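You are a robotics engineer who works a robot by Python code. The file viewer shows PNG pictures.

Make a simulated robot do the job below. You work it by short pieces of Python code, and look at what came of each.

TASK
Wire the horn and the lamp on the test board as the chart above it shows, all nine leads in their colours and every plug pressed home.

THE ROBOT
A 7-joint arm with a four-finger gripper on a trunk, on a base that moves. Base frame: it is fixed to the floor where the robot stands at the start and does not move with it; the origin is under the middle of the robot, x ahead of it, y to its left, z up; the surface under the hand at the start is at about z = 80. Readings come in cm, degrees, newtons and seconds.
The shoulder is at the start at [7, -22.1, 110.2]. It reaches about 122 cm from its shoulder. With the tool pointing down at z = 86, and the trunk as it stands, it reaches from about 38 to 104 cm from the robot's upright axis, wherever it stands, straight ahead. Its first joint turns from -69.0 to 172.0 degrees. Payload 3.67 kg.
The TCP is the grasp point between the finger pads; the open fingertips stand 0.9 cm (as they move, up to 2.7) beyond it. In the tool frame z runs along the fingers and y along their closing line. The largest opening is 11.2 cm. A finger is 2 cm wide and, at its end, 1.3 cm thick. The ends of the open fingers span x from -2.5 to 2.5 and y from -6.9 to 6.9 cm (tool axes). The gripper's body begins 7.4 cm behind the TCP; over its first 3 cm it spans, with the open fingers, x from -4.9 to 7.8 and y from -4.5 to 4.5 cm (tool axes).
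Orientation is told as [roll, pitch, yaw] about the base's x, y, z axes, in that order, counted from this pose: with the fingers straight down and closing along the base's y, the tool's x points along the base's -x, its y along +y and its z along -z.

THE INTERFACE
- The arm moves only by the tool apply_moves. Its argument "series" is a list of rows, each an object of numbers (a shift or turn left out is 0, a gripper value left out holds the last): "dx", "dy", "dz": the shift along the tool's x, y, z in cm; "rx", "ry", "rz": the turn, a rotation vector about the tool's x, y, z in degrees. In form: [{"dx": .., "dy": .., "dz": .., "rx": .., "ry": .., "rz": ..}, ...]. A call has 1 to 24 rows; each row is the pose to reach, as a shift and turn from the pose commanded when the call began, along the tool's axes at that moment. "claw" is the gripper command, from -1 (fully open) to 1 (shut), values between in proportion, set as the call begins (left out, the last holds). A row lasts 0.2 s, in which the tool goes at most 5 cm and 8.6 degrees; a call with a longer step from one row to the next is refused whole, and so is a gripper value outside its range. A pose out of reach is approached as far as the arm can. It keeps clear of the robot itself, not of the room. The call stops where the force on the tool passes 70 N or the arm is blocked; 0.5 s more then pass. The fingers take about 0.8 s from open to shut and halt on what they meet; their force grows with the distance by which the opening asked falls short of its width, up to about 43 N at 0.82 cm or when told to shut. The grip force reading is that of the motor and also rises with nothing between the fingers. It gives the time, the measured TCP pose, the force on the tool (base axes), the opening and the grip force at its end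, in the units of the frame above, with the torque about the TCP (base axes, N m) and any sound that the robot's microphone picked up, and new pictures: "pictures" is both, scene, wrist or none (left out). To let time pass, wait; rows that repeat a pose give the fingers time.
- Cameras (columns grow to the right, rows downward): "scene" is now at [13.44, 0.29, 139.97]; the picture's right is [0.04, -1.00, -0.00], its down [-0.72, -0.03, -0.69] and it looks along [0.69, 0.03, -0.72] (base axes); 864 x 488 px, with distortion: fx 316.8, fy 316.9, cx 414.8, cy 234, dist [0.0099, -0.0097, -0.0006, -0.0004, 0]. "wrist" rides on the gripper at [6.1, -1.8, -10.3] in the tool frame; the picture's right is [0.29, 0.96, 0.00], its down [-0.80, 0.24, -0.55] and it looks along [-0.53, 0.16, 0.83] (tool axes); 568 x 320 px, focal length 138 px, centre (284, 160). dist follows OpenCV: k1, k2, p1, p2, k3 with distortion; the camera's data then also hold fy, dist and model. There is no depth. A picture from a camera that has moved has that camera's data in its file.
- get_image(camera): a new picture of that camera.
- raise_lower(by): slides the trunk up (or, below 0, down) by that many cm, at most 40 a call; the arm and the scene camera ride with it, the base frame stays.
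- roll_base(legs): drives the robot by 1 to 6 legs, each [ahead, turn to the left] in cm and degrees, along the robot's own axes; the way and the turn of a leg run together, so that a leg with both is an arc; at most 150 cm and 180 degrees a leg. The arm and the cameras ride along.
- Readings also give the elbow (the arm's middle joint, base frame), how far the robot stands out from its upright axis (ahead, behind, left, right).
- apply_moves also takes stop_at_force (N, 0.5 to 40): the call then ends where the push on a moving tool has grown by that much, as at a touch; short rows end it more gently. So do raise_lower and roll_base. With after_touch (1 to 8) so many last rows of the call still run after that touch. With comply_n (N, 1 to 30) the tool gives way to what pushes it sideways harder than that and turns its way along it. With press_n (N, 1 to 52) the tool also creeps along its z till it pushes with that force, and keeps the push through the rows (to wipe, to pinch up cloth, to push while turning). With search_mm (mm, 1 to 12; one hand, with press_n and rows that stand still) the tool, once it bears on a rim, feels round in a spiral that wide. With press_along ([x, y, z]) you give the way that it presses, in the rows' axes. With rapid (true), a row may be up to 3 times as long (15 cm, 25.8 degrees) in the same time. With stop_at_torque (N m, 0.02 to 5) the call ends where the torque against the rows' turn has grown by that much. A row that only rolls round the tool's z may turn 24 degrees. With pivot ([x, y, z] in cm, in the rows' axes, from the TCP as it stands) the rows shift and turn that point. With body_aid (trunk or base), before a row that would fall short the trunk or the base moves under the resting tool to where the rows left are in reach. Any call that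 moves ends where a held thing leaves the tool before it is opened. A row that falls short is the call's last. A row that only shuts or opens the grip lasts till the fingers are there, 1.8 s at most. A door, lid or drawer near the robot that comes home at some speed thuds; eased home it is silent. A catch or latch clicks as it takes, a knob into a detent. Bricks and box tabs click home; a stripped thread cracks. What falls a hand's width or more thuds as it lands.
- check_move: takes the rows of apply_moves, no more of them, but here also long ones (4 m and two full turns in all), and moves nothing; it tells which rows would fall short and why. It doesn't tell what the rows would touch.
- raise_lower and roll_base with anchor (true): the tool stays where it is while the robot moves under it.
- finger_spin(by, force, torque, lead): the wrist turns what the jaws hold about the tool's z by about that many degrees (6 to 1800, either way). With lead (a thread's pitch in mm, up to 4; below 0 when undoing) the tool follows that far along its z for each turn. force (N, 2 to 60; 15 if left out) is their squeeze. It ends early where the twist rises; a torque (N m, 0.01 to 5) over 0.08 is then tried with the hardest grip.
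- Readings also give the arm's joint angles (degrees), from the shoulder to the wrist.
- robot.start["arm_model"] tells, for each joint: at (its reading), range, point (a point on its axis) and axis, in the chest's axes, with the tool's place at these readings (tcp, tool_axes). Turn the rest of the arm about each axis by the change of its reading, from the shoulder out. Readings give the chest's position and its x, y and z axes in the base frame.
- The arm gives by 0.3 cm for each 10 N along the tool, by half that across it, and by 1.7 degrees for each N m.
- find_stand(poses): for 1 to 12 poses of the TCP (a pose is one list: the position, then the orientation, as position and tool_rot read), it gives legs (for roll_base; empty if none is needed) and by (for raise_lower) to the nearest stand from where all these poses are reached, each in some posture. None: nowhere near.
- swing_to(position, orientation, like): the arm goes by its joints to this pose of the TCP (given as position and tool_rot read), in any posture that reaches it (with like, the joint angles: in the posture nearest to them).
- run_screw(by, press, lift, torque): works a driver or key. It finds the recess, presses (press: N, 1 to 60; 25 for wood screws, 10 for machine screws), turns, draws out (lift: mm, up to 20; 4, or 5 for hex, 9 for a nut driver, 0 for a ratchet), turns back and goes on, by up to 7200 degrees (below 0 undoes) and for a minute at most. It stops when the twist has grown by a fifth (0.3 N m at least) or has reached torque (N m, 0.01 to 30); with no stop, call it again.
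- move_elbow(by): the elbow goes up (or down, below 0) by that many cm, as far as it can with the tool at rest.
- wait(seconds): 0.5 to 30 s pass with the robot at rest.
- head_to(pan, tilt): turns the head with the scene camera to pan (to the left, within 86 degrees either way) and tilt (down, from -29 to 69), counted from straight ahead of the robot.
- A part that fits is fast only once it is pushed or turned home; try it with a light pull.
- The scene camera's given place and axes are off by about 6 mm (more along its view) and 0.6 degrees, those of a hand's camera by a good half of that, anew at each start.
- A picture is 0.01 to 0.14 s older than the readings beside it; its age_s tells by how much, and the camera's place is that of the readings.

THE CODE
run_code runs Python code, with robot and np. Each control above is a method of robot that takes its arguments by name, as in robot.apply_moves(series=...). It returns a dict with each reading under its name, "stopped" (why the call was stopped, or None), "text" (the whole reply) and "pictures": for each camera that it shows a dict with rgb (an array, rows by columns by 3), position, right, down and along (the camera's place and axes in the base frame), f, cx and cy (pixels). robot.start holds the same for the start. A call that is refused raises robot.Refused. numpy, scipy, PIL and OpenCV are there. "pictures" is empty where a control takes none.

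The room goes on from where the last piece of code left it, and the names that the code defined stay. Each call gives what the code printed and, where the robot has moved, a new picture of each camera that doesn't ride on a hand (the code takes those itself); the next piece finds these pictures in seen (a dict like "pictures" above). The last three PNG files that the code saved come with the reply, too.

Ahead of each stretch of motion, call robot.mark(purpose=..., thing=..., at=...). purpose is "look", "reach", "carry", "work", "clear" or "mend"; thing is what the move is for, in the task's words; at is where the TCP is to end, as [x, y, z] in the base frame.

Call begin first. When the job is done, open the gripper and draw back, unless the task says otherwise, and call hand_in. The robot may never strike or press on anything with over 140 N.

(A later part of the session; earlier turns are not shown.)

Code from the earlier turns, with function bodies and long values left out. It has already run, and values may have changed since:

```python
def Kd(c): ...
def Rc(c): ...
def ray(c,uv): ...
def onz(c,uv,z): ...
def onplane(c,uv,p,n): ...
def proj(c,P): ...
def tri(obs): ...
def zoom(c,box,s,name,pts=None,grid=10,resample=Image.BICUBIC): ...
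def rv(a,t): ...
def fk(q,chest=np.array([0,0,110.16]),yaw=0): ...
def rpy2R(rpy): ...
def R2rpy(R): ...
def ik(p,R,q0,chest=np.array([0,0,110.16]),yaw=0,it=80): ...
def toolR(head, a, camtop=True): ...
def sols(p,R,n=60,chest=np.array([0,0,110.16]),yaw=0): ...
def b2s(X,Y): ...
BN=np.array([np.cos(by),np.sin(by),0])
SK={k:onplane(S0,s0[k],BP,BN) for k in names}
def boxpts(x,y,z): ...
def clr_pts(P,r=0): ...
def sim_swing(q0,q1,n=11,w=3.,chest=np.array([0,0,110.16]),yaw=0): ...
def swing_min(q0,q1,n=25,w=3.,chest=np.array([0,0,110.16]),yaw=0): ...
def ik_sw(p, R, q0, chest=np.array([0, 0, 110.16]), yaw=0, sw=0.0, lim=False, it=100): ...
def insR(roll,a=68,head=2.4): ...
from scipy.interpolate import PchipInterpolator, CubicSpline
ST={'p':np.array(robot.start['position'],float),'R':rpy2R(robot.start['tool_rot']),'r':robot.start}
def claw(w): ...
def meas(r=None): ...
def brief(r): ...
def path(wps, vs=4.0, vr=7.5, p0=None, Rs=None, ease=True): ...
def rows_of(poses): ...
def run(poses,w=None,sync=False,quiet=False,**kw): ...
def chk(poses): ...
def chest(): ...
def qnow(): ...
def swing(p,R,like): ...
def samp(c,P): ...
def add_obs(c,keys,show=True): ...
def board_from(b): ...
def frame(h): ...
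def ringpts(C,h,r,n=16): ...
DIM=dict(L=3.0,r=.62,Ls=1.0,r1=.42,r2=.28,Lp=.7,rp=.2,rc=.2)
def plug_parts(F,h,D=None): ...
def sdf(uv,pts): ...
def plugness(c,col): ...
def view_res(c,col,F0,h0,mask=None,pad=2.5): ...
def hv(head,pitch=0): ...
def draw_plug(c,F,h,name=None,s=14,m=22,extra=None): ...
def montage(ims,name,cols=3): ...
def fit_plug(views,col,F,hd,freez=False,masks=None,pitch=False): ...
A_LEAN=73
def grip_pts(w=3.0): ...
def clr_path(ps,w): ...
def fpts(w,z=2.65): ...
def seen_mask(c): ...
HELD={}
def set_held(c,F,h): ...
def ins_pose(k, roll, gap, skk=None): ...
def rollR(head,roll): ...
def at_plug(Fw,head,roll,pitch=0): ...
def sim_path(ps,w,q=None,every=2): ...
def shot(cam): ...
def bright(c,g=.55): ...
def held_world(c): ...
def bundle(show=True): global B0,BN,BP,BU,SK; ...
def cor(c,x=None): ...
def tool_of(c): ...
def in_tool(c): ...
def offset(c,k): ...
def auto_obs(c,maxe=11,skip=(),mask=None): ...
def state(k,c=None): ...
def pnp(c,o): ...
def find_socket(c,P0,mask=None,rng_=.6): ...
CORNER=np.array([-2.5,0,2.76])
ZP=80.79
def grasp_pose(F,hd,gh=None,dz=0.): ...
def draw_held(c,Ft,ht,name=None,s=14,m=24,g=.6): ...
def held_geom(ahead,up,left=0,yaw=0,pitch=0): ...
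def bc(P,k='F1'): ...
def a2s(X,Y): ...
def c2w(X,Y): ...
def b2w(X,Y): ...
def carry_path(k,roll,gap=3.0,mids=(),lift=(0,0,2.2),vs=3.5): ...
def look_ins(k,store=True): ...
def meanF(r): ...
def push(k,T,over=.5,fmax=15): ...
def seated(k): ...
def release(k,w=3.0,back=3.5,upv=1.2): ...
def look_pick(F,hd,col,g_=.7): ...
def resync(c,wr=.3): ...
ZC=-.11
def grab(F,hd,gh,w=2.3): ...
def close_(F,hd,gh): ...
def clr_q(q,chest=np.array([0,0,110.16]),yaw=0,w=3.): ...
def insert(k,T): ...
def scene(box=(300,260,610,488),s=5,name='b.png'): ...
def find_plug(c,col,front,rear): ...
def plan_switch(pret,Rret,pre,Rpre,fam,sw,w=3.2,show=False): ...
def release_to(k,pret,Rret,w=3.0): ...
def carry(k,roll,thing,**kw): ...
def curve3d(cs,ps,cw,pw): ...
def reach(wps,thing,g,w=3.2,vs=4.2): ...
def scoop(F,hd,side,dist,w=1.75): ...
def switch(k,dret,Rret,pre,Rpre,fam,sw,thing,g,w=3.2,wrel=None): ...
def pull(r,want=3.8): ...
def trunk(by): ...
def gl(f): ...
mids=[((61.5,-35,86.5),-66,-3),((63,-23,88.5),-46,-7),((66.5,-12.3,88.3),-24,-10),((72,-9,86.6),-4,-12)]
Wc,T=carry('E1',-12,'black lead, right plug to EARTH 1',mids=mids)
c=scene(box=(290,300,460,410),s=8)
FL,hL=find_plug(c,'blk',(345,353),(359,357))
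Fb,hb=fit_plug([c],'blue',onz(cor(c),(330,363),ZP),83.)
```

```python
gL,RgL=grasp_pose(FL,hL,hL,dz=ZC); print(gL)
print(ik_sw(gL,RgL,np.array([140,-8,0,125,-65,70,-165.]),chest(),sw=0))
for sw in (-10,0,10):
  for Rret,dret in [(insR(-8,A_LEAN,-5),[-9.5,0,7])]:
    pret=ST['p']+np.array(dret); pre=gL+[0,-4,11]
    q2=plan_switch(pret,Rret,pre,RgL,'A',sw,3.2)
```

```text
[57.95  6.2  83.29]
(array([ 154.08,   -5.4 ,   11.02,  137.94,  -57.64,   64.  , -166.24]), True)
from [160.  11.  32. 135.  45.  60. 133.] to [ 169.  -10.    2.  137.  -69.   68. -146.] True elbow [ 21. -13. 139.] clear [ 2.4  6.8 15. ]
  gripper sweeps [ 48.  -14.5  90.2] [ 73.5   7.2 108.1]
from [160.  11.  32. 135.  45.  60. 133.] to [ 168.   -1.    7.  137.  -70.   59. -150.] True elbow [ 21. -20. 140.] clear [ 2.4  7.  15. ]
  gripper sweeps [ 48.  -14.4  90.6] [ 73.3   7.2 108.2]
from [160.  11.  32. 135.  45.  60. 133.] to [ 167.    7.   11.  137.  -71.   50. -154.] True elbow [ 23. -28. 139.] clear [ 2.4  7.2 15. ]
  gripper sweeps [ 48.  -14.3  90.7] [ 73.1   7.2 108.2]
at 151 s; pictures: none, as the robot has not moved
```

```python
def dens(P,n=40):
    P=np.array(P,float); t=np.r_[0,np.cumsum(np.linalg.norm(np.diff(P,axis=0),axis=1))]; return PchipInterpolator(t,P)(np.linspace(0,t[-1],n))
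LOOPS={'SIN-F3':dens([(80,5.9,101.2),(77,5.8,101.1),(72,5.6,99.3),(68,5.5,96),(65.5,6,92),(64.5,8.5,87.5),(66,12,84.5),(70,14.5,83.5),(76,15.2,85.3),(80,15.4,85.5)]),
       'E2-R85':dens([(82,-23.6,101.2),(79,-23.7,101),(74,-23.8,99),(70,-23.5,95),(67.5,-22,90),(67,-18,86),(70,-14.5,84),(77,-12.8,85),(81,-12.6,85.5)])}
def boxes(w): return [([-2.5,-w/2-1.6,-1],[2.5,w/2+1.6,2.7]),([-2.8,-w/2-3,-7.4],[2.8,w/2+3,-1]),([-4.9,-4.5,-14],[4.5,4.5,-7.4]),([3,-4,-13.5],[8.8,.5,-8.5]),([-4.2,-4.2,-30],[4.2,4.2,-14])]
def loop_d(p,R,w,L):
    Q=(L-p)@R; return min(np.linalg.norm(np.maximum(0,np.maximum(np.array(a)-Q,Q-np.array(b))),axis=1).min() for a,b in boxes(w))
def loops_path(ps,w): return {k:(round(min(d),1),int(np.argmin(d))) for k,L in LOOPS.items() for d in [[loop_d(p,R,w,L) for p,R in ps]]}
def swing_ps(q1,q2,n=30): return [fk(q,chest())[:2] for q in np.linspace(q1,q2,n)]
im=zoom(c,(290,150,640,440),3,None,grid=0,pts=proj(cor(c),np.vstack(list(LOOPS.values())))); im.save('a.png')
Rret=insR(-8,A_LEAN,-5); dret=[-9.5,0,6]; pret=ST['p']+np.array(dret); pre=gL+[0,-4,9.5]
q2=plan_switch(pret,Rret,pre,RgL,'A',-4,3.2); q1,_=ik(pret,Rret,qnow(),chest())
print(loops_path(swing_ps(q1,q2),3.2))
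ps=path([(gL+[0,0,1.9],RgL)],p0=pre,Rs=RgL); print(loops_path(ps,3.2))
```

```text
from [159.  11.  32. 135.  44.  61. 133.] to [ 167.   -5.    5.  138.  -69.   64. -151.] True elbow [ 23. -17. 140.] clear [ 2.4  6.9 15.1]
  gripper sweeps [ 48.  -14.5  89.1] [ 73.3   7.2 106.6]
{'SIN-F3': (np.float64(1.0), 19), 'E2-R85': (np.float64(7.6), 0)}
{'SIN-F3': (np.float64(2.5), 3), 'E2-R85': (np.float64(13.4), 1)}
at 151 s; pictures: a.png
```

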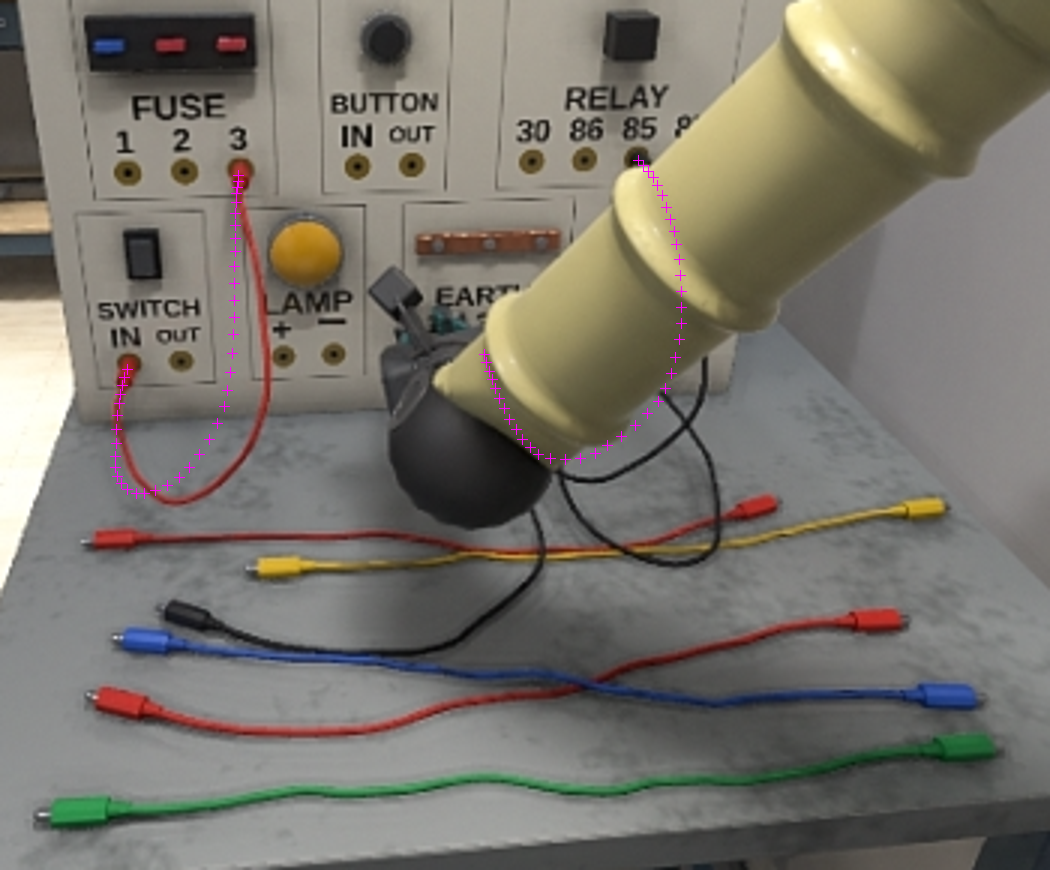

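```python
from scipy.optimize import minimize,least_squares
def rod_pts(ang,p0,seg):
    a=ang.reshape(-1,2); d=np.c_[np.cos(a[:,1])*np.cos(a[:,0]),np.cos(a[:,1])*np.sin(a[:,0]),np.sin(a[:,1])]
    return np.vstack([p0,p0+np.cumsum(d*seg,0)]),d
def rod(pa,ta,pb=None,tb=None,L=40.,Lg=12.,n=20,init=None,extra=None):
    # static elastica: starts at pa along ta; ends at pb along tb (either may be None)
    seg=L/n
    if init is None:
        m=(pa+pb)/2+np.array([-14,0,-2.]); init=dens([pa,pa+ta*5,m,pb-tb*5,pb],n+1)
    X0=dens(init,n+1)[1:]
    def res(x):
        P=np.vstack([pa,x.reshape(-1,3)]); d=np.diff(P,axis=0); l=np.linalg.norm(d,axis=1); t=d/l[:,None]
        r=[(np.diff(t,axis=0)/np.sqrt(seg)).ravel(),(t[0]-ta)*np.sqrt(2/seg),(l-seg)*6,np.sqrt(2*seg/Lg**3*(P[1:,2]-60)),np.minimum(P[1:,2]-80.4,0)*2]
        if tb is not None: r.append((t[-1]-tb)*np.sqrt(2/seg))
        if pb is not None: r.append((P[-1]-pb)*6)
        if extra: r.append(extra(P))
        return np.concatenate(r)
    s=least_squares(res,X0.ravel(),max_nfev=150)
    return np.vstack([pa,s.x.reshape(-1,3)])
def loop_of(a,b,Lg=12.,L=40.,extra=None,init=None): return rod(SK[a]-BN*3.55,-BN,SK[b]-BN*3.55,BN,L=L,Lg=Lg,extra=extra,init=init)
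cols=[]; im=zoom(c,(290,150,640,440),3,None,grid=0)
from PIL import ImageDraw
dr=ImageDraw.Draw(im)
for Lg,col in ((10,'cyan'),(13,'magenta'),(20,'lime')):
    for a,b in (('SIN','F3'),('E2','R85'),('H-','E3')):
        P=loop_of(a,b,Lg); uv=(proj(cor(c),P)-[290,150]+.5)*3; dr.line([tuple(u) for u in uv],fill=col)
        if a=='SIN': print(Lg,P[::2].round(1).tolist())
im.save('a.png')
```

```text
10 [[77.3, 15.2, 85.5], [73.4, 14.8, 84.9], [69.7, 13.5, 83.9], [66.4, 11.3, 84.0], [64.3, 8.5, 85.7], [63.9, 6.1, 88.8], [65.2, 4.8, 92.3], [67.5, 4.5, 95.6], [70.4, 4.8, 98.3], [73.8, 5.3, 100.3], [77.7, 5.7, 101.2]]
13 [[77.3, 15.2, 85.5], [73.3, 14.9, 85.3], [69.4, 14.0, 85.1], [65.9, 12.4, 85.8], [63.4, 10.1, 88.0], [62.7, 7.9, 91.1], [63.9, 6.2, 94.5], [66.6, 5.4, 97.4], [70.0, 5.3, 99.5], [73.7, 5.5, 100.8], [77.7, 5.7, 101.2]]
20 [[77.3, 15.2, 85.5], [73.3, 15.0, 85.5], [69.4, 14.4, 85.9], [65.8, 13.2, 87.1], [63.2, 11.4, 89.5], [62.3, 9.3, 92.8], [63.4, 7.4, 96.1], [66.2, 6.2, 98.7], [69.8, 5.6, 100.3], [73.7, 5.6, 101.0], [77.7, 5.7, 101.2]]
at 151 s; pictures: a.png
```

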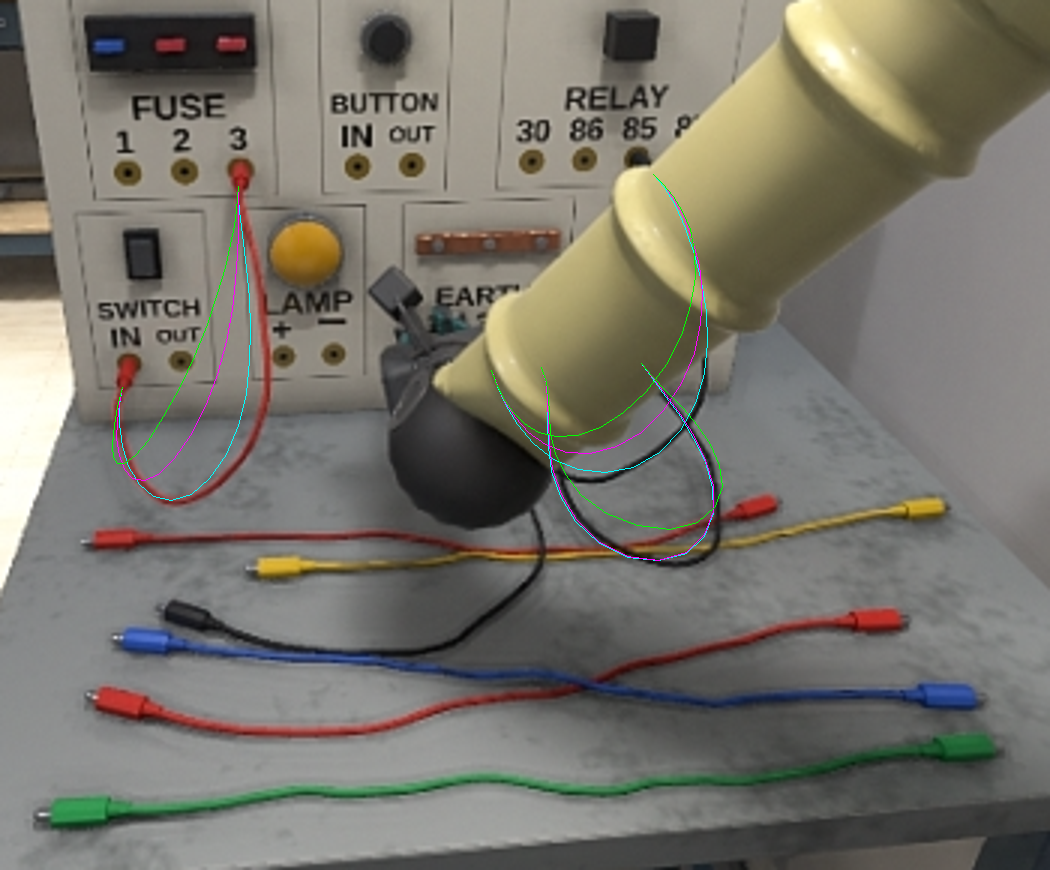

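```python
def img_term(c,pix,wt=.15):
    cc=cor(c); pix=np.array(pix,float)
    def f(P):
        uv=proj(cc,P); A=uv[:-1][None]; D=np.diff(uv,axis=0)[None]; t=np.clip(((pix[:,None]-A)*D).sum(2)/((D*D).sum(2)+1e-9),0,1)
        return wt*np.linalg.norm(A+t[...,None]*D-pix[:,None],axis=2).min(1)
    return f
pix=np.array([(250,225),(262,280),(268,350),(266,410),(245,458),(212,490),(175,502),(140,486),(119,440),(119,405)])/3+[290,150]-.5
LOOPS['SIN-F3']=dens(loop_of('SIN','F3',9.6,40.5,extra=img_term(c,pix)))
LOOPS['E2-R85']=dens(loop_of('E2','R85',9.3,40.5))
LOOPS['H--E3']=dens(loop_of('H-','E3',9.5,40.8))
print(LOOPS['SIN-F3'][::4].round(1).tolist())
for dy,dx in ((-4,0),(-7,-1),(-9,-2)):
    pre=gL+[dx,dy,9.5]
    q2=plan_switch(pret,Rret,pre,RgL,'A',-4,3.2); q1,_=ik(pret,Rret,qnow(),chest())
    print(loops_path(swing_ps(q1,q2),3.2))
    ps=path([(gL+[0,0,1.9],RgL)],p0=pre,Rs=RgL); print(loops_path(ps,3.2))
HELD['F'],HELD['h']=held_geom(1.9,.72,0)
for k,rolls in (('L-',(10,20,32,45)),('L+',(15,30,40,55)),('SOUT',(-20,-5,10,25))):
    for ro in rolls:
        ps=[ins_pose(k,ro,gp) for gp in (9,6,3,0)]; print(k,ro,[round(loop_d(*p,1.3,LOOPS['SIN-F3']),1) for p in ps],clr_pts(grip_pts(3)@ps[-1][1].T+ps[-1][0]).round(1))
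```

```text
[[77.3, 15.2, 85.5], [73.2, 14.9, 84.8], [69.5, 13.5, 83.7], [66.3, 10.8, 83.7], [64.6, 7.5, 85.4], [64.7, 4.8, 88.4], [66.2, 3.5, 92.0], [68.5, 3.5, 95.5], [71.3, 4.1, 98.5], [74.7, 5.1, 100.6]]
from [159.  11.  32. 135.  44.  61. 133.] to [ 167.   -5.    5.  138.  -69.   64. -151.] True elbow [ 23. -17. 140.] clear [ 2.4  6.9 15.1]
  gripper sweeps [ 48.  -14.5  89.1] [ 73.3   7.2 106.6]
{'SIN-F3': (np.float64(0.0), 17), 'E2-R85': (np.float64(8.1), 0), 'H--E3': (np.float64(8.6), 0)}
{'SIN-F3': (np.float64(2.4), 2), 'E2-R85': (np.float64(14.7), 1), 'H--E3': (np.float64(12.3), 2)}
from [159.  11.  32. 135.  44.  61. 133.] to [ 167.   -4.    1.  139.  -72.   66. -151.] True elbow [ 22. -18. 140.] clear [ 2.4  7.3 15.1]
  gripper sweeps [ 47.  -16.5  88.9] [ 73.3   4.6 106.6]
{'SIN-F3': (np.float64(1.6), 17), 'E2-R85': (np.float64(8.1), 0), 'H--E3': (np.float64(8.6), 0)}
{'SIN-F3': (np.float64(2.5), 3), 'E2-R85': (np.float64(14.2), 0), 'H--E3': (np.float64(12.1), 2)}
from [159.  11.  32. 135.  44.  61. 133.] to [ 168.   -4.   -2.  140.  -75.   67. -151.] True elbow [ 22. -19. 140.] clear [ 2.4  7.5 15.1]
  gripper sweeps [ 46.  -18.   88.9] [ 73.1   2.9 106.6]
{'SIN-F3': (np.float64(2.8), 18), 'E2-R85': (np.float64(8.1), 0), 'H--E3': (np.float64(8.6), 0)}
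{'SIN-F3': (np.float64(2.5), 4), 'E2-R85': (np.float64(14.1), 0), 'H--E3': (np.float64(12.1), 2)}
L- 10 [np.float64(2.1), np.float64(1.7), np.float64(1.3), np.float64(1.3)] [ 4.2  0.5 45.7]
L- 20 [np.float64(2.8), np.float64(2.4), np.float64(2.0), np.float64(2.0)] [ 3.7  0.5 44.4]
L- 32 [np.float64(3.1), np.float64(2.9), np.float64(2.2), np.float64(2.4)] [ 3.3  0.5 43.1]
L- 45 [np.float64(3.4), np.float64(3.1), np.float64(2.5), np.float64(2.8)] [ 2.9  0.5 40.9]
L+ 15 [np.float64(0.0), np.float64(0.0), np.float64(0.0), np.float64(0.0)] [ 4.   0.5 49. ]
L+ 30 [np.float64(0.0), np.float64(0.0), np.float64(0.0), np.float64(0.0)] [ 3.3  0.5 47.3]
L+ 40 [np.float64(0.0), np.float64(0.0), np.float64(0.0), np.float64(0.0)] [ 3.   0.5 45.9]
L+ 55 [np.float64(0.3), np.float64(0.7), np.float64(0.0), np.float64(0.0)] [ 2.4  0.5 43.3]
SOUT -20 [np.float64(0.9), np.float64(0.9), np.float64(0.1), np.float64(0.2)] [ 3.7  0.5 60.3]
SOUT -5 [np.float64(0.6), np.float64(1.2), np.float64(0.2), np.float64(0.3)] [ 4.4  0.5 59.5]
SOUT 10 [np.float64(0.1), np.float64(0.5), np.float64(0.0), np.float64(0.0)] [ 4.2  0.5 57.7]
SOUT 25 [np.float64(0.0), np.float64(0.0), np.float64(0.0), np.float64(0.0)] [ 3.5  0.5 55.8]
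at 151 s; pictures: none, as the robot has not moved
```

```python
pre=gL+[-1.7,-8.3,9.3]
r=switch('E1',dret,Rret,pre,RgL,'A',-4,'black lead, left plug',gL,w=3.0)
c=scene(box=(290,190,640,440),s=4)
```

```text
from [159.  11.  32. 135.  44.  61. 133.] to [ 167.   -4.   -1.  140.  -74.   67. -151.] True elbow [ 22. -19. 140.] clear [ 2.4  7.5 15.1]
  gripper sweeps [ 46.3 -17.5  88.8] [ 73.2   3.4 106.4]
t 153.1 pos [68.23, -8.31, 93.97] rot [25.9, 71.0, -160.2] F [-0.6, -0.3, 0.2] T [0.03, -0.01, -0.01] w 2.95 gf 0.1 
  q [159.2, 11.5, 32.0, 135.6, 44.7, 60.9, 133.0] elbow [28.21, -30.52, 136.9] chest [0.02, 0.1, 90.03] stopped: None
  > joints allow a turn about the tool's z of: [140.0, -330.0]
  err [-0.17 -0.11 -0.06] [-0.16  0.22  0.11]
[ 167.   -4.   -1.  140.  -74.   67. -151.] [ 2.3  7.6 15. ]
at 153 s; pictures: scene, b.png
```

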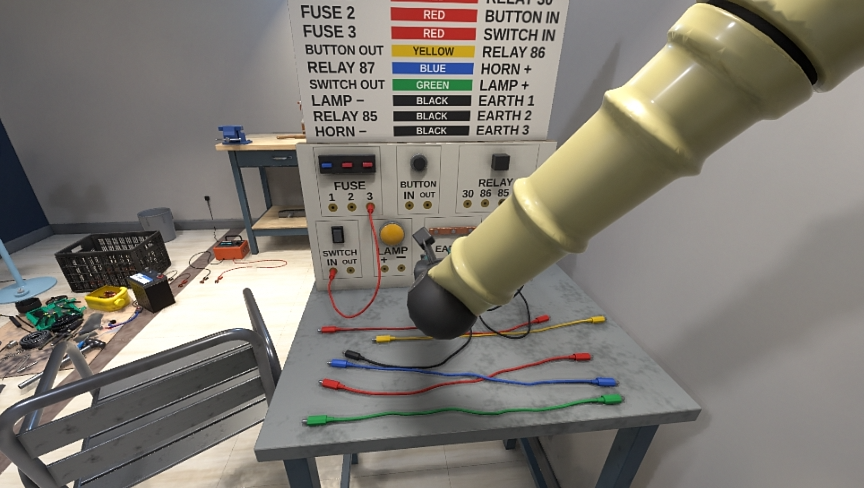

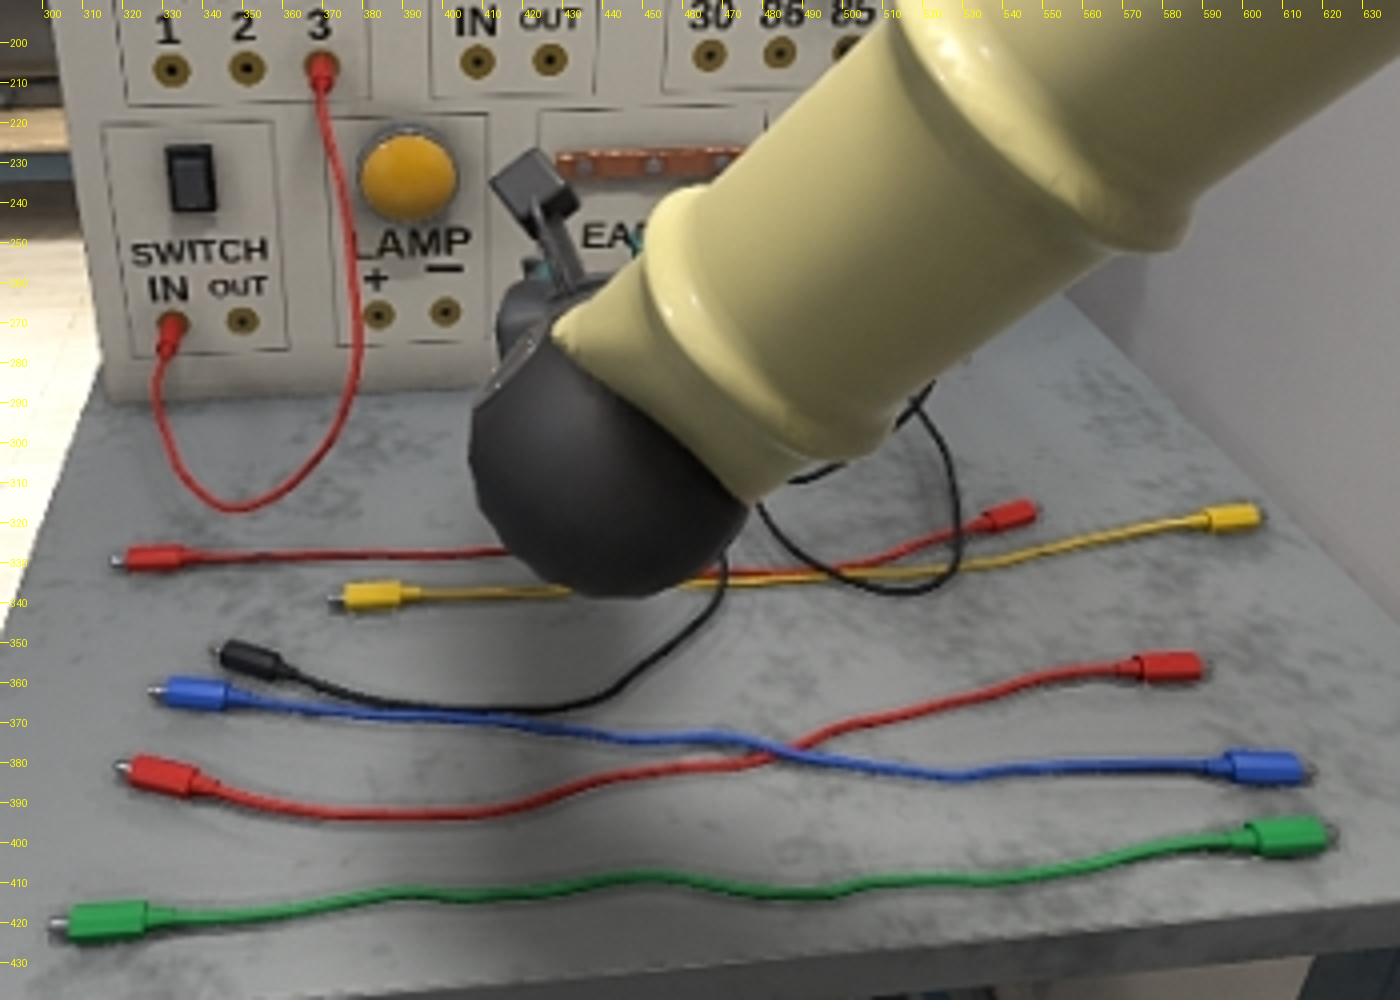

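```python
def clr_q(q,chest=np.array([0,0,110.16]),yaw=0,w=3.):
    p,R,pts,_=fk(q,chest,yaw)
    g=clr_pts(grip_pts(w)@R.T+p)
    u=clr_pts(np.linspace(pts[3],pts[1],6),7.5); u[0]=30
    return g,np.minimum(clr_pts(np.linspace(pts[5],pts[3],6),5.),u)
q2,ok=ik_sw(pre,RgL,np.array([167,-4,-1,140,-74,67,-151.]),chest(),sw=-4); m=swing_min(qnow(),q2,30,3.0,chest()); print(q2.round(0),m.round(1))
if m.min()>3 and ok:
    r=swing(pre,RgL,q2)
    if not r['stopped']:
        r=reach([(gL+[-.3,-1.6,4.6],RgL),(gL+[0,0,1.9],RgL)],'black lead, left plug',gL,w=2.6,vs=3.6)
        Wp,F,h=look_pick(FL,hL,'blk')
        c=scene(box=(290,300,460,410),s=8)
```

```text
[ 167.   -4.   -1.  140.  -74.   67. -151.] [ 8.6  7.6 15. ]
t 161.0 pos [56.18, -2.22, 92.67] rot [-0.6, 73.2, -115.9] F [0.0, -0.3, 0.2] T [0.0, 0.02, 0.01] w 2.95 gf 0.0 
  q [167.5, -4.1, -0.6, 140.1, -73.4, 66.9, -151.1] elbow [21.86, -18.4, 139.89] chest [0.02, 0.05, 90.06] stopped: None
5 rows; clear [ 1.8 17.9 23.4] elbow y -17 -12 j7 -160 -152 end [ 158.  -11.    9.  138.  -58.   68. -160.]
6 rows: every row is in reach
t 162.4 pos [57.98, 6.08, 85.02] rot [-0.9, 73.0, -116.2] F [-0.1, -0.7, -0.4] T [-0.01, -0.02, 0.0] w 2.55 gf 0.1 
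  q [157.6, -11.1, 8.5, 137.9, -58.1, 68.4, -159.9] elbow [29.74, -11.95, 135.7] chest [0.04, 0.07, 90.07] stopped: None
  > joints allow a turn about the tool's z of: [360.0, -10.0]
  err [ 0.03 -0.12 -0.17] [ 0.11  0.24 -0.15]
SOUT [ 0.07 -0.03] 10.7 1.0  | L+ [ 0.06 -0.02] 7.1 1.0  | L- [ 0.05 -0.02] 6.5 1.0  | 
pnp [ 0.03  0.01 -0.  ] [0.   0.06 0.05] rms px 0.01
plug [59.71  9.54 80.79] 65.7 moved [ 0.18 -0.02  0.  ]
tool-cmd [ 0.05  0.11 -0.12] read-cmd [ 0.03 -0.12 -0.17]
at 162 s; pictures: scene, a.png, b.png
```

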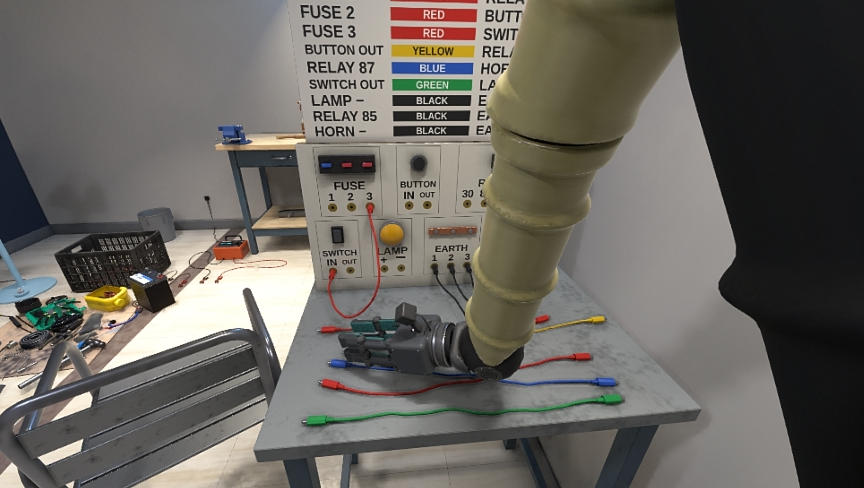

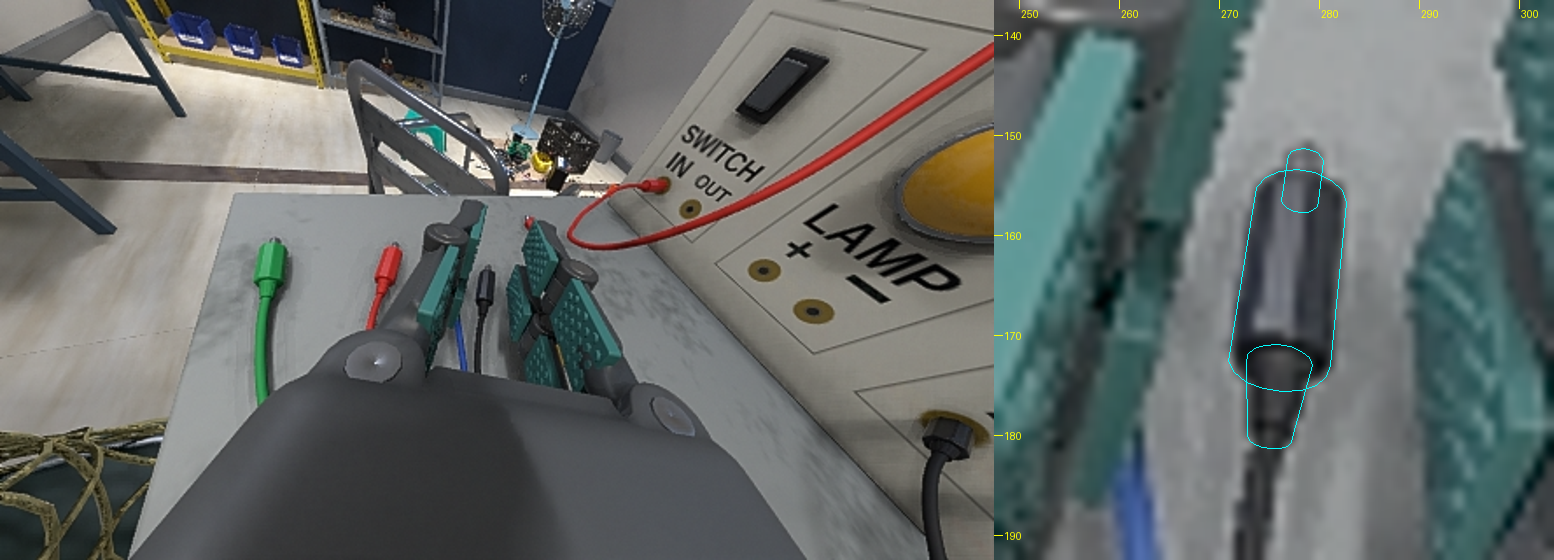

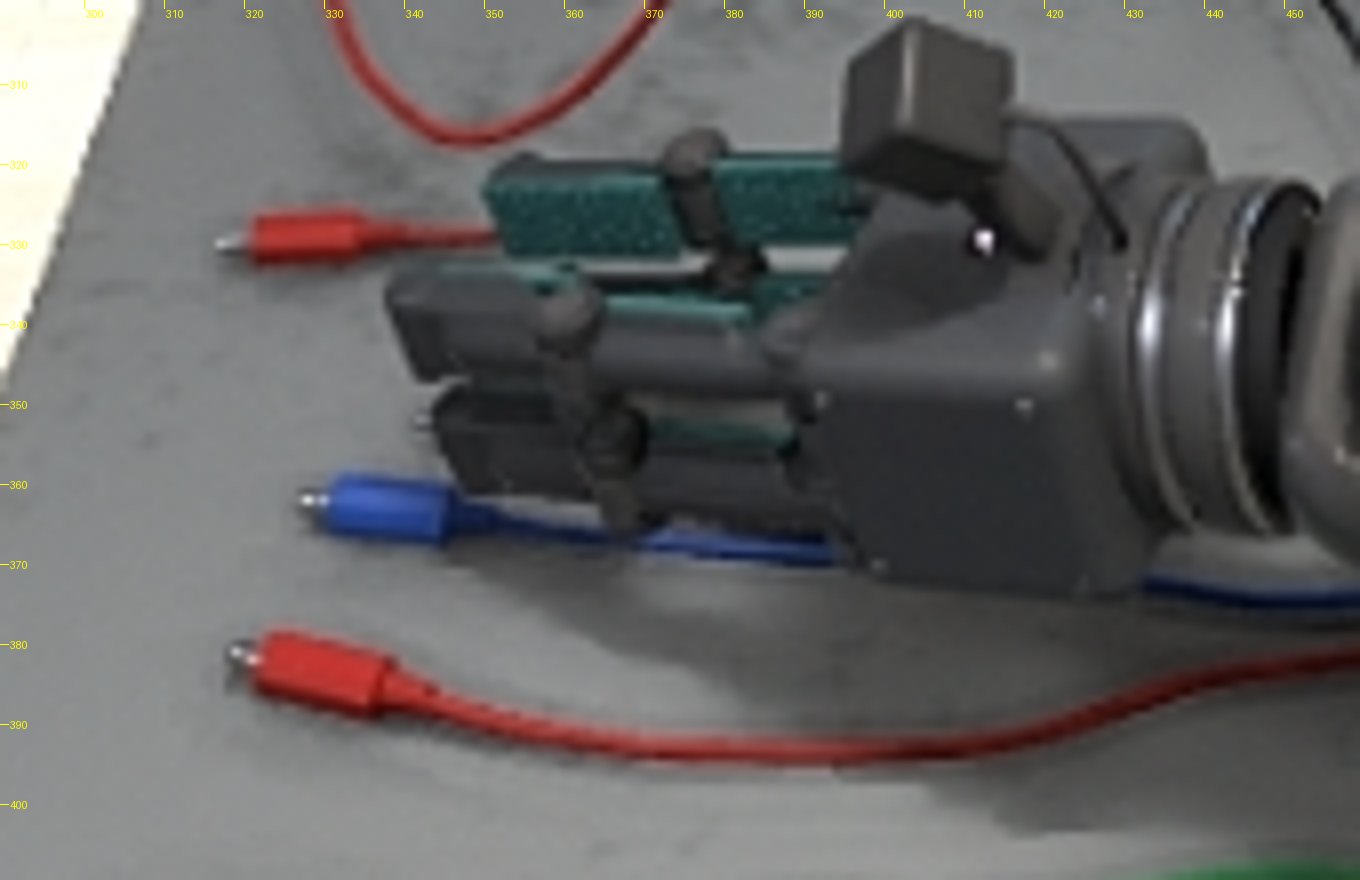

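```python
resync(Wp); F=np.array([59.68,9.55,ZP]); h=65.5
def scoop2(F,hd,side,dist,lev=.88,bk=.25,w=1.75):
    g,Rg=grasp_pose(F,hd,hd,dz=ZC); sd=Rg[:,1]*side; U=np.array([0,0,1.]); B=-hv(hd)*bk
    st=[(1.6,0,1),(1.45,0,1),(1.1,.08,1),(lev,.2,1),(lev-.02,.45,1),(lev-.06,.75,1),(lev-.2,dist-.25,.8),(.45,dist-.05,.5),(.22,dist,.2),(.06,dist,0),(0,dist,0),(0,dist,0)]
    r=run([(g+U*z+sd*s+B*b,Rg) for z,s,b in st],w=w,stop_at_force=5)
    c=shot('wrist'); pnp(c,auto_obs(c)); Fn=F+sd*dist
    draw_plug(bright(c,.6),Fn,hv(hd),'b.png',s=14,m=28); return c,Fn
Ws,Fn=scoop2(F,h,+1,1.3)
c=scene(box=(290,300,460,410),s=8,name='c.png')
```

```text
t 164.6 pos [58.7, 5.45, 84.26] rot [-0.9, 73.2, -115.4] F [-1.1, 0.6, 1.5] T [0.05, 0.02, -0.02] w 1.77 gf 0.4 
  q [155.7, -10.7, 7.1, 136.7, -59.9, 69.1, -160.2] elbow [31.36, -12.0, 135.03] chest [0.03, 0.06, 90.06] stopped: stopped in row 8: the force on the tool changed by as much as was asked; the commanded pose now lies on the row's line, as far along as the tool got
  > joints allow a turn about the tool's z of: [360.0, -10.0]
  > stopped in row 8: the force on the tool changed by as much as was asked; the commanded pose now lies on the row's line, as far along as the tool got
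  err [-0.63 -0.19  0.97] [ 0.29  0.15 -0.04]
SOUT [-0.03  0.13] 28.9 1.0 REJ | L+ [-0.06  0.15] 6.9 1.0  | L- [-0.07  0.16] 6.4 1.0  | 
pnp [-0.02  0.02  0.08] [ 0.02 -0.16  0.08] rms px 0.05
at 165 s; pictures: scene, b.png, c.png
```

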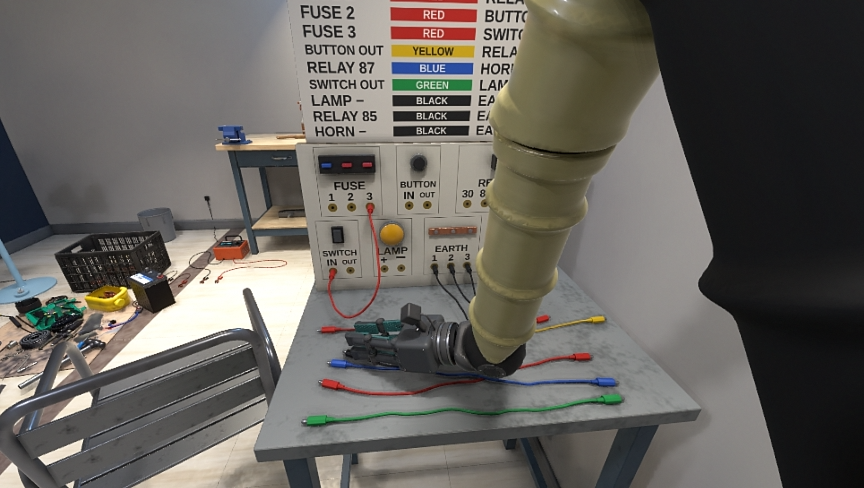

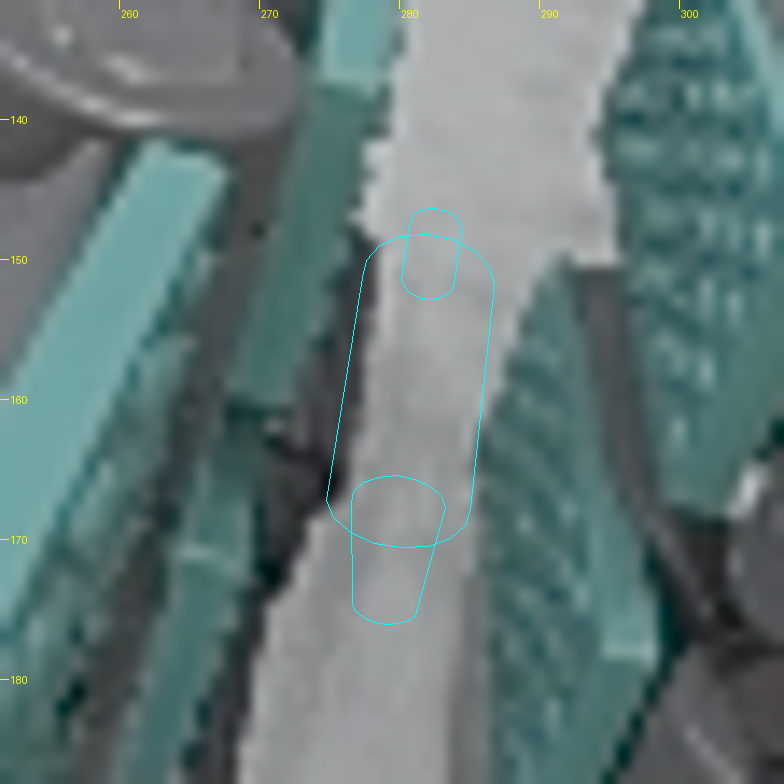

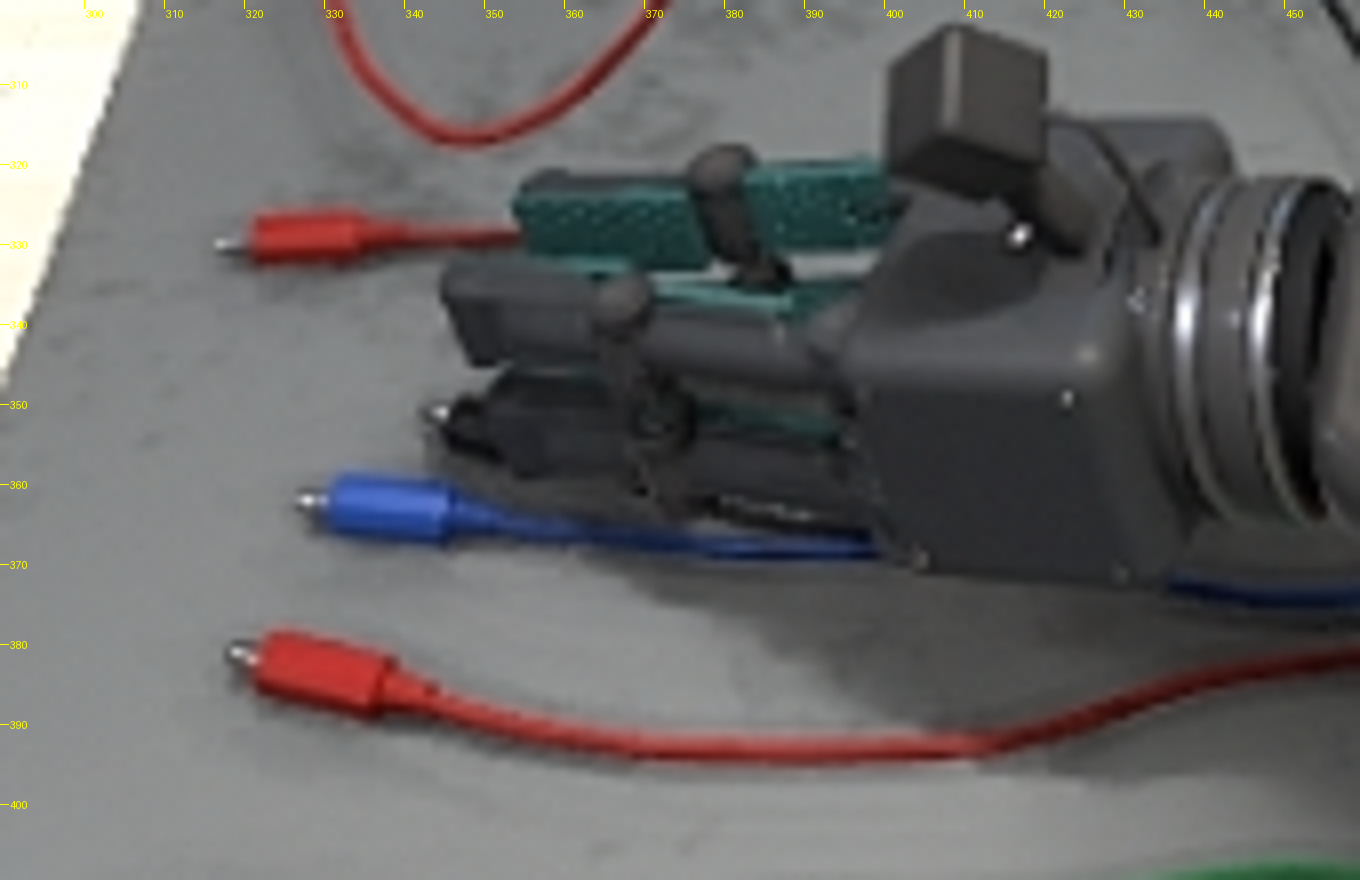

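```python
resync(Ws); pt,Rt=tool_of(Ws); cn=pt+Rt@CORNER; print('corner',cn.round(2),'side of F (right+)',((cn-F)@hv(h-90)).round(2),'along',((cn-F)@hv(h)).round(2))
ims=[]
for s_,dh in ((.15,0),(.3,0),(.2,3)):
    Ft=F+hv(h-90)*s_; ims.append(draw_plug(bright(Ws,.6),Ft,hv(h+dh),None,s=10,m=22))
montage(ims,'a.png',3)
ims=[]
for s_,dh in ((0,0),(.15,0),(.3,0)):
    Ft=F+hv(h-90)*s_; ims.append(draw_plug(bright(c,.6),Ft,hv(h+dh),None,s=10,m=22))
montage(ims,'b.png',3)
Fb2,hb2=fit_plug([c],'blue',Fb,hb); print(Fb2,hb2,Fb,hb)
```

```text
corner [59.59  7.33 81.12] side of F (right+) 0.84 along -2.06
[57.59 11.76 80.79] 78.43319678151782 [57.6  11.76 80.79] 78.50011534976645
at 165 s; pictures: a.png, b.png
```

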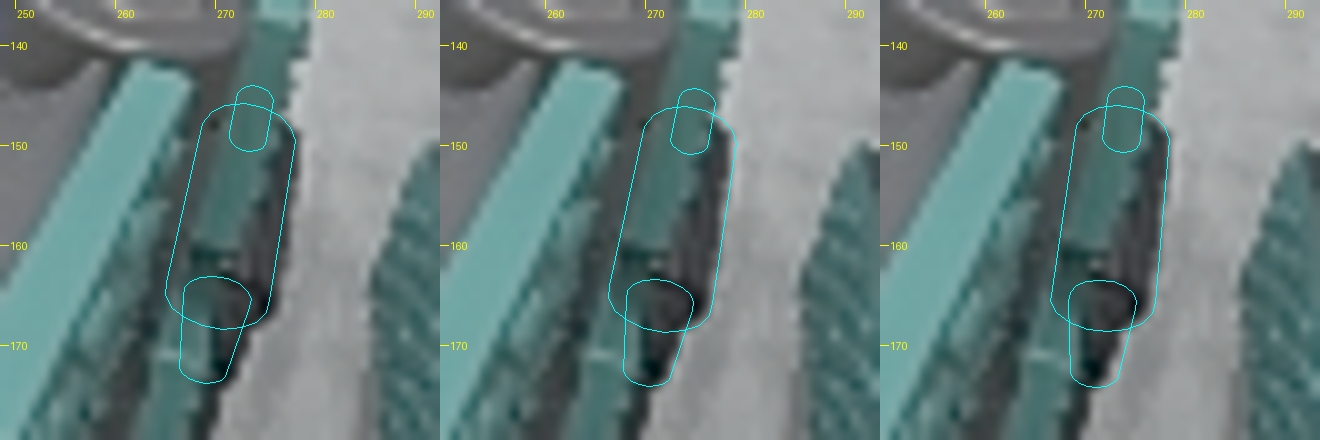

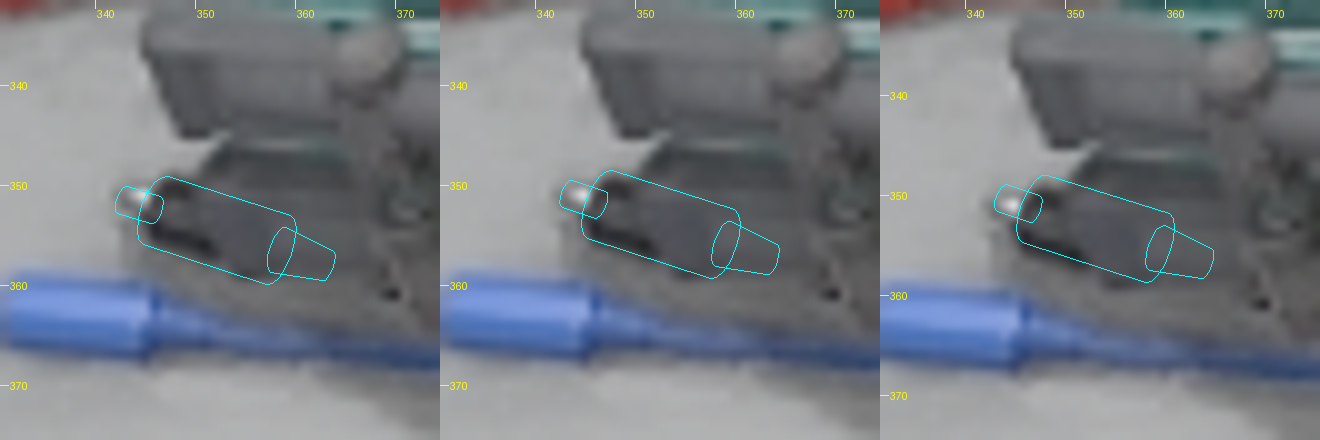

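```python
h2=66.5; g_,Rg_=grasp_pose(F,h,h2,dz=ZC); sd=hv(h-90); U=np.array([0,0,1.])
st=[(1.17,.72,.8),(1.17,.42,.6),(1.0,.36,.5),(.72,.36,.4),(.5,.38,.3),(.42,.5,.2),(.40,.8,.1),(.32,1.05,0),(.15,1.12,0),(.04,1.12,0),(0,1.12,0),(0,1.12,0)]
robot.mark(purpose='mend',thing='black lead, left plug',at=(g_+sd*1.12).tolist())
r=run([(g_+U*z+sd*s-hv(h)*.25*b,Rg_) for z,s,b in st],stop_at_force=5)
Ws=shot('wrist'); pnp(Ws,auto_obs(Ws)); pt,Rt=tool_of(Ws); cn=pt+Rt@CORNER; print('corner',cn.round(2),'side of F (right+)',((cn-F)@hv(h-90)).round(2),'along',((cn-F)@hv(h)).round(2))
ims=[draw_plug(bright(Ws,.6),F+sd*s_,hv(h+dh),None,s=10,m=22) for s_,dh in ((.85,0),(.8,4),(.7,8))]; montage(ims,'a.png',3)
c=scene(box=(290,300,460,410),s=8,name='c.png')
```

```text
t 167.1 pos [59.2, 5.71, 83.33] rot [1.2, 73.0, -112.4] F [-0.1, -0.1, -0.4] T [-0.01, -0.03, 0.01] w 1.77 gf 0.1 
  q [154.2, -11.1, 6.7, 135.9, -60.5, 69.7, -161.3] elbow [32.22, -11.69, 134.34] chest [0.03, 0.06, 90.06] stopped: None
  > joints allow a turn about the tool's z of: [360.0, -10.0]
  err [0.01 0.01 0.04] [-0.14 -0.32 -0.05]
SOUT [ 0.13 -0.04] 30.7 1.0 REJ | L+ [ 0.   -0.05] 7.0 1.0  | L- [-0.02 -0.04] 6.0 1.0  | 
pnp [ 0.04 -0.02  0.02] [0.08 0.03 0.02] rms px 0.07
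corner [59.88  7.41 80.11] side of F (right+) 1.07 along -1.86
at 167 s; pictures: scene, a.png, c.png
```

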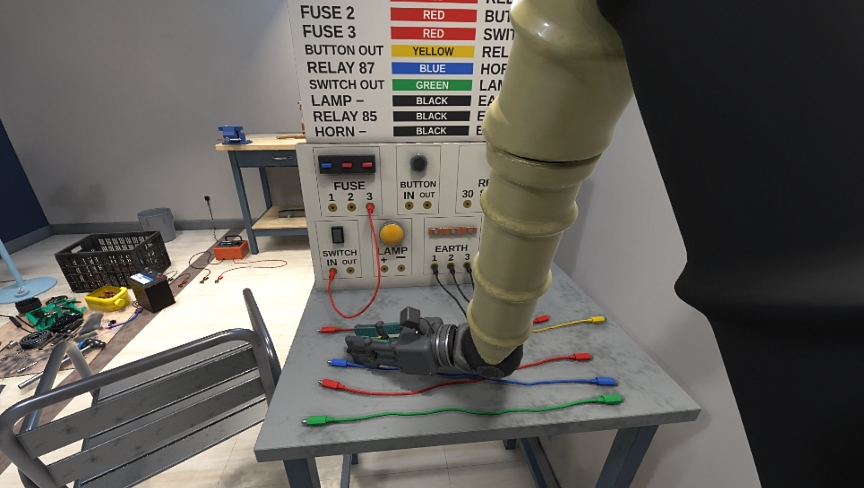

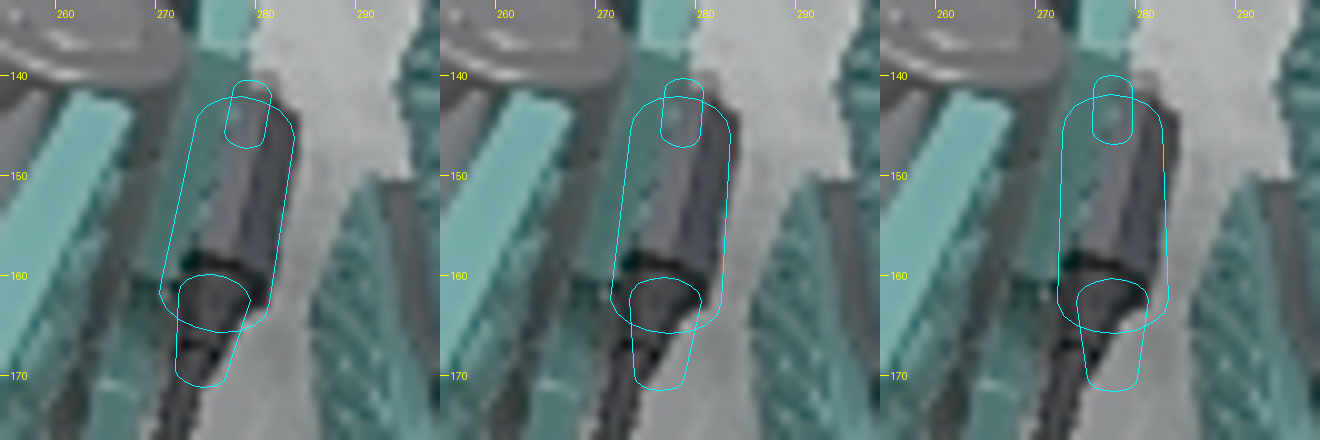

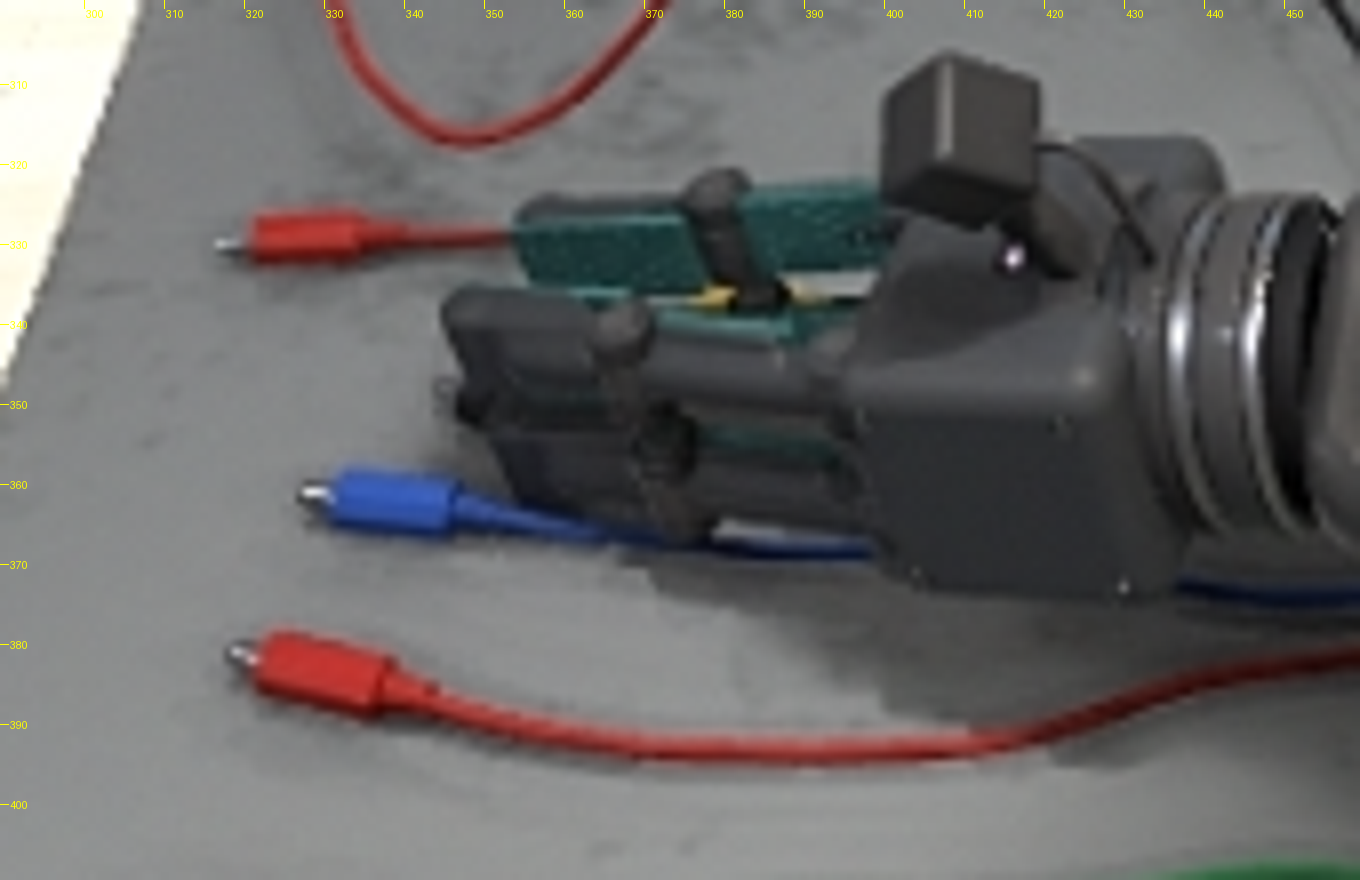

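```python
F1=F+sd*.93+hv(h)*.15
F2,h3=fit_plug([Ws],'blk',F1,63.,masks=[seen_mask(Ws)]); print(F2,h3,((F2-F)@sd).round(2),((F2-F)@hv(h)).round(2))
ims=[draw_plug(bright(Ws,.5),F+sd*s_+hv(h)*a_,hv(hh),None,s=12,m=19) for s_,a_,hh in ((.93,.15,63),(.95,.25,62),(.92,.15,64.5))]; montage(ims,'a.png',3)
```

```text
[60.59  9.24 80.79] 62.33656279811184 0.96 0.09
at 167 s; pictures: a.png
```

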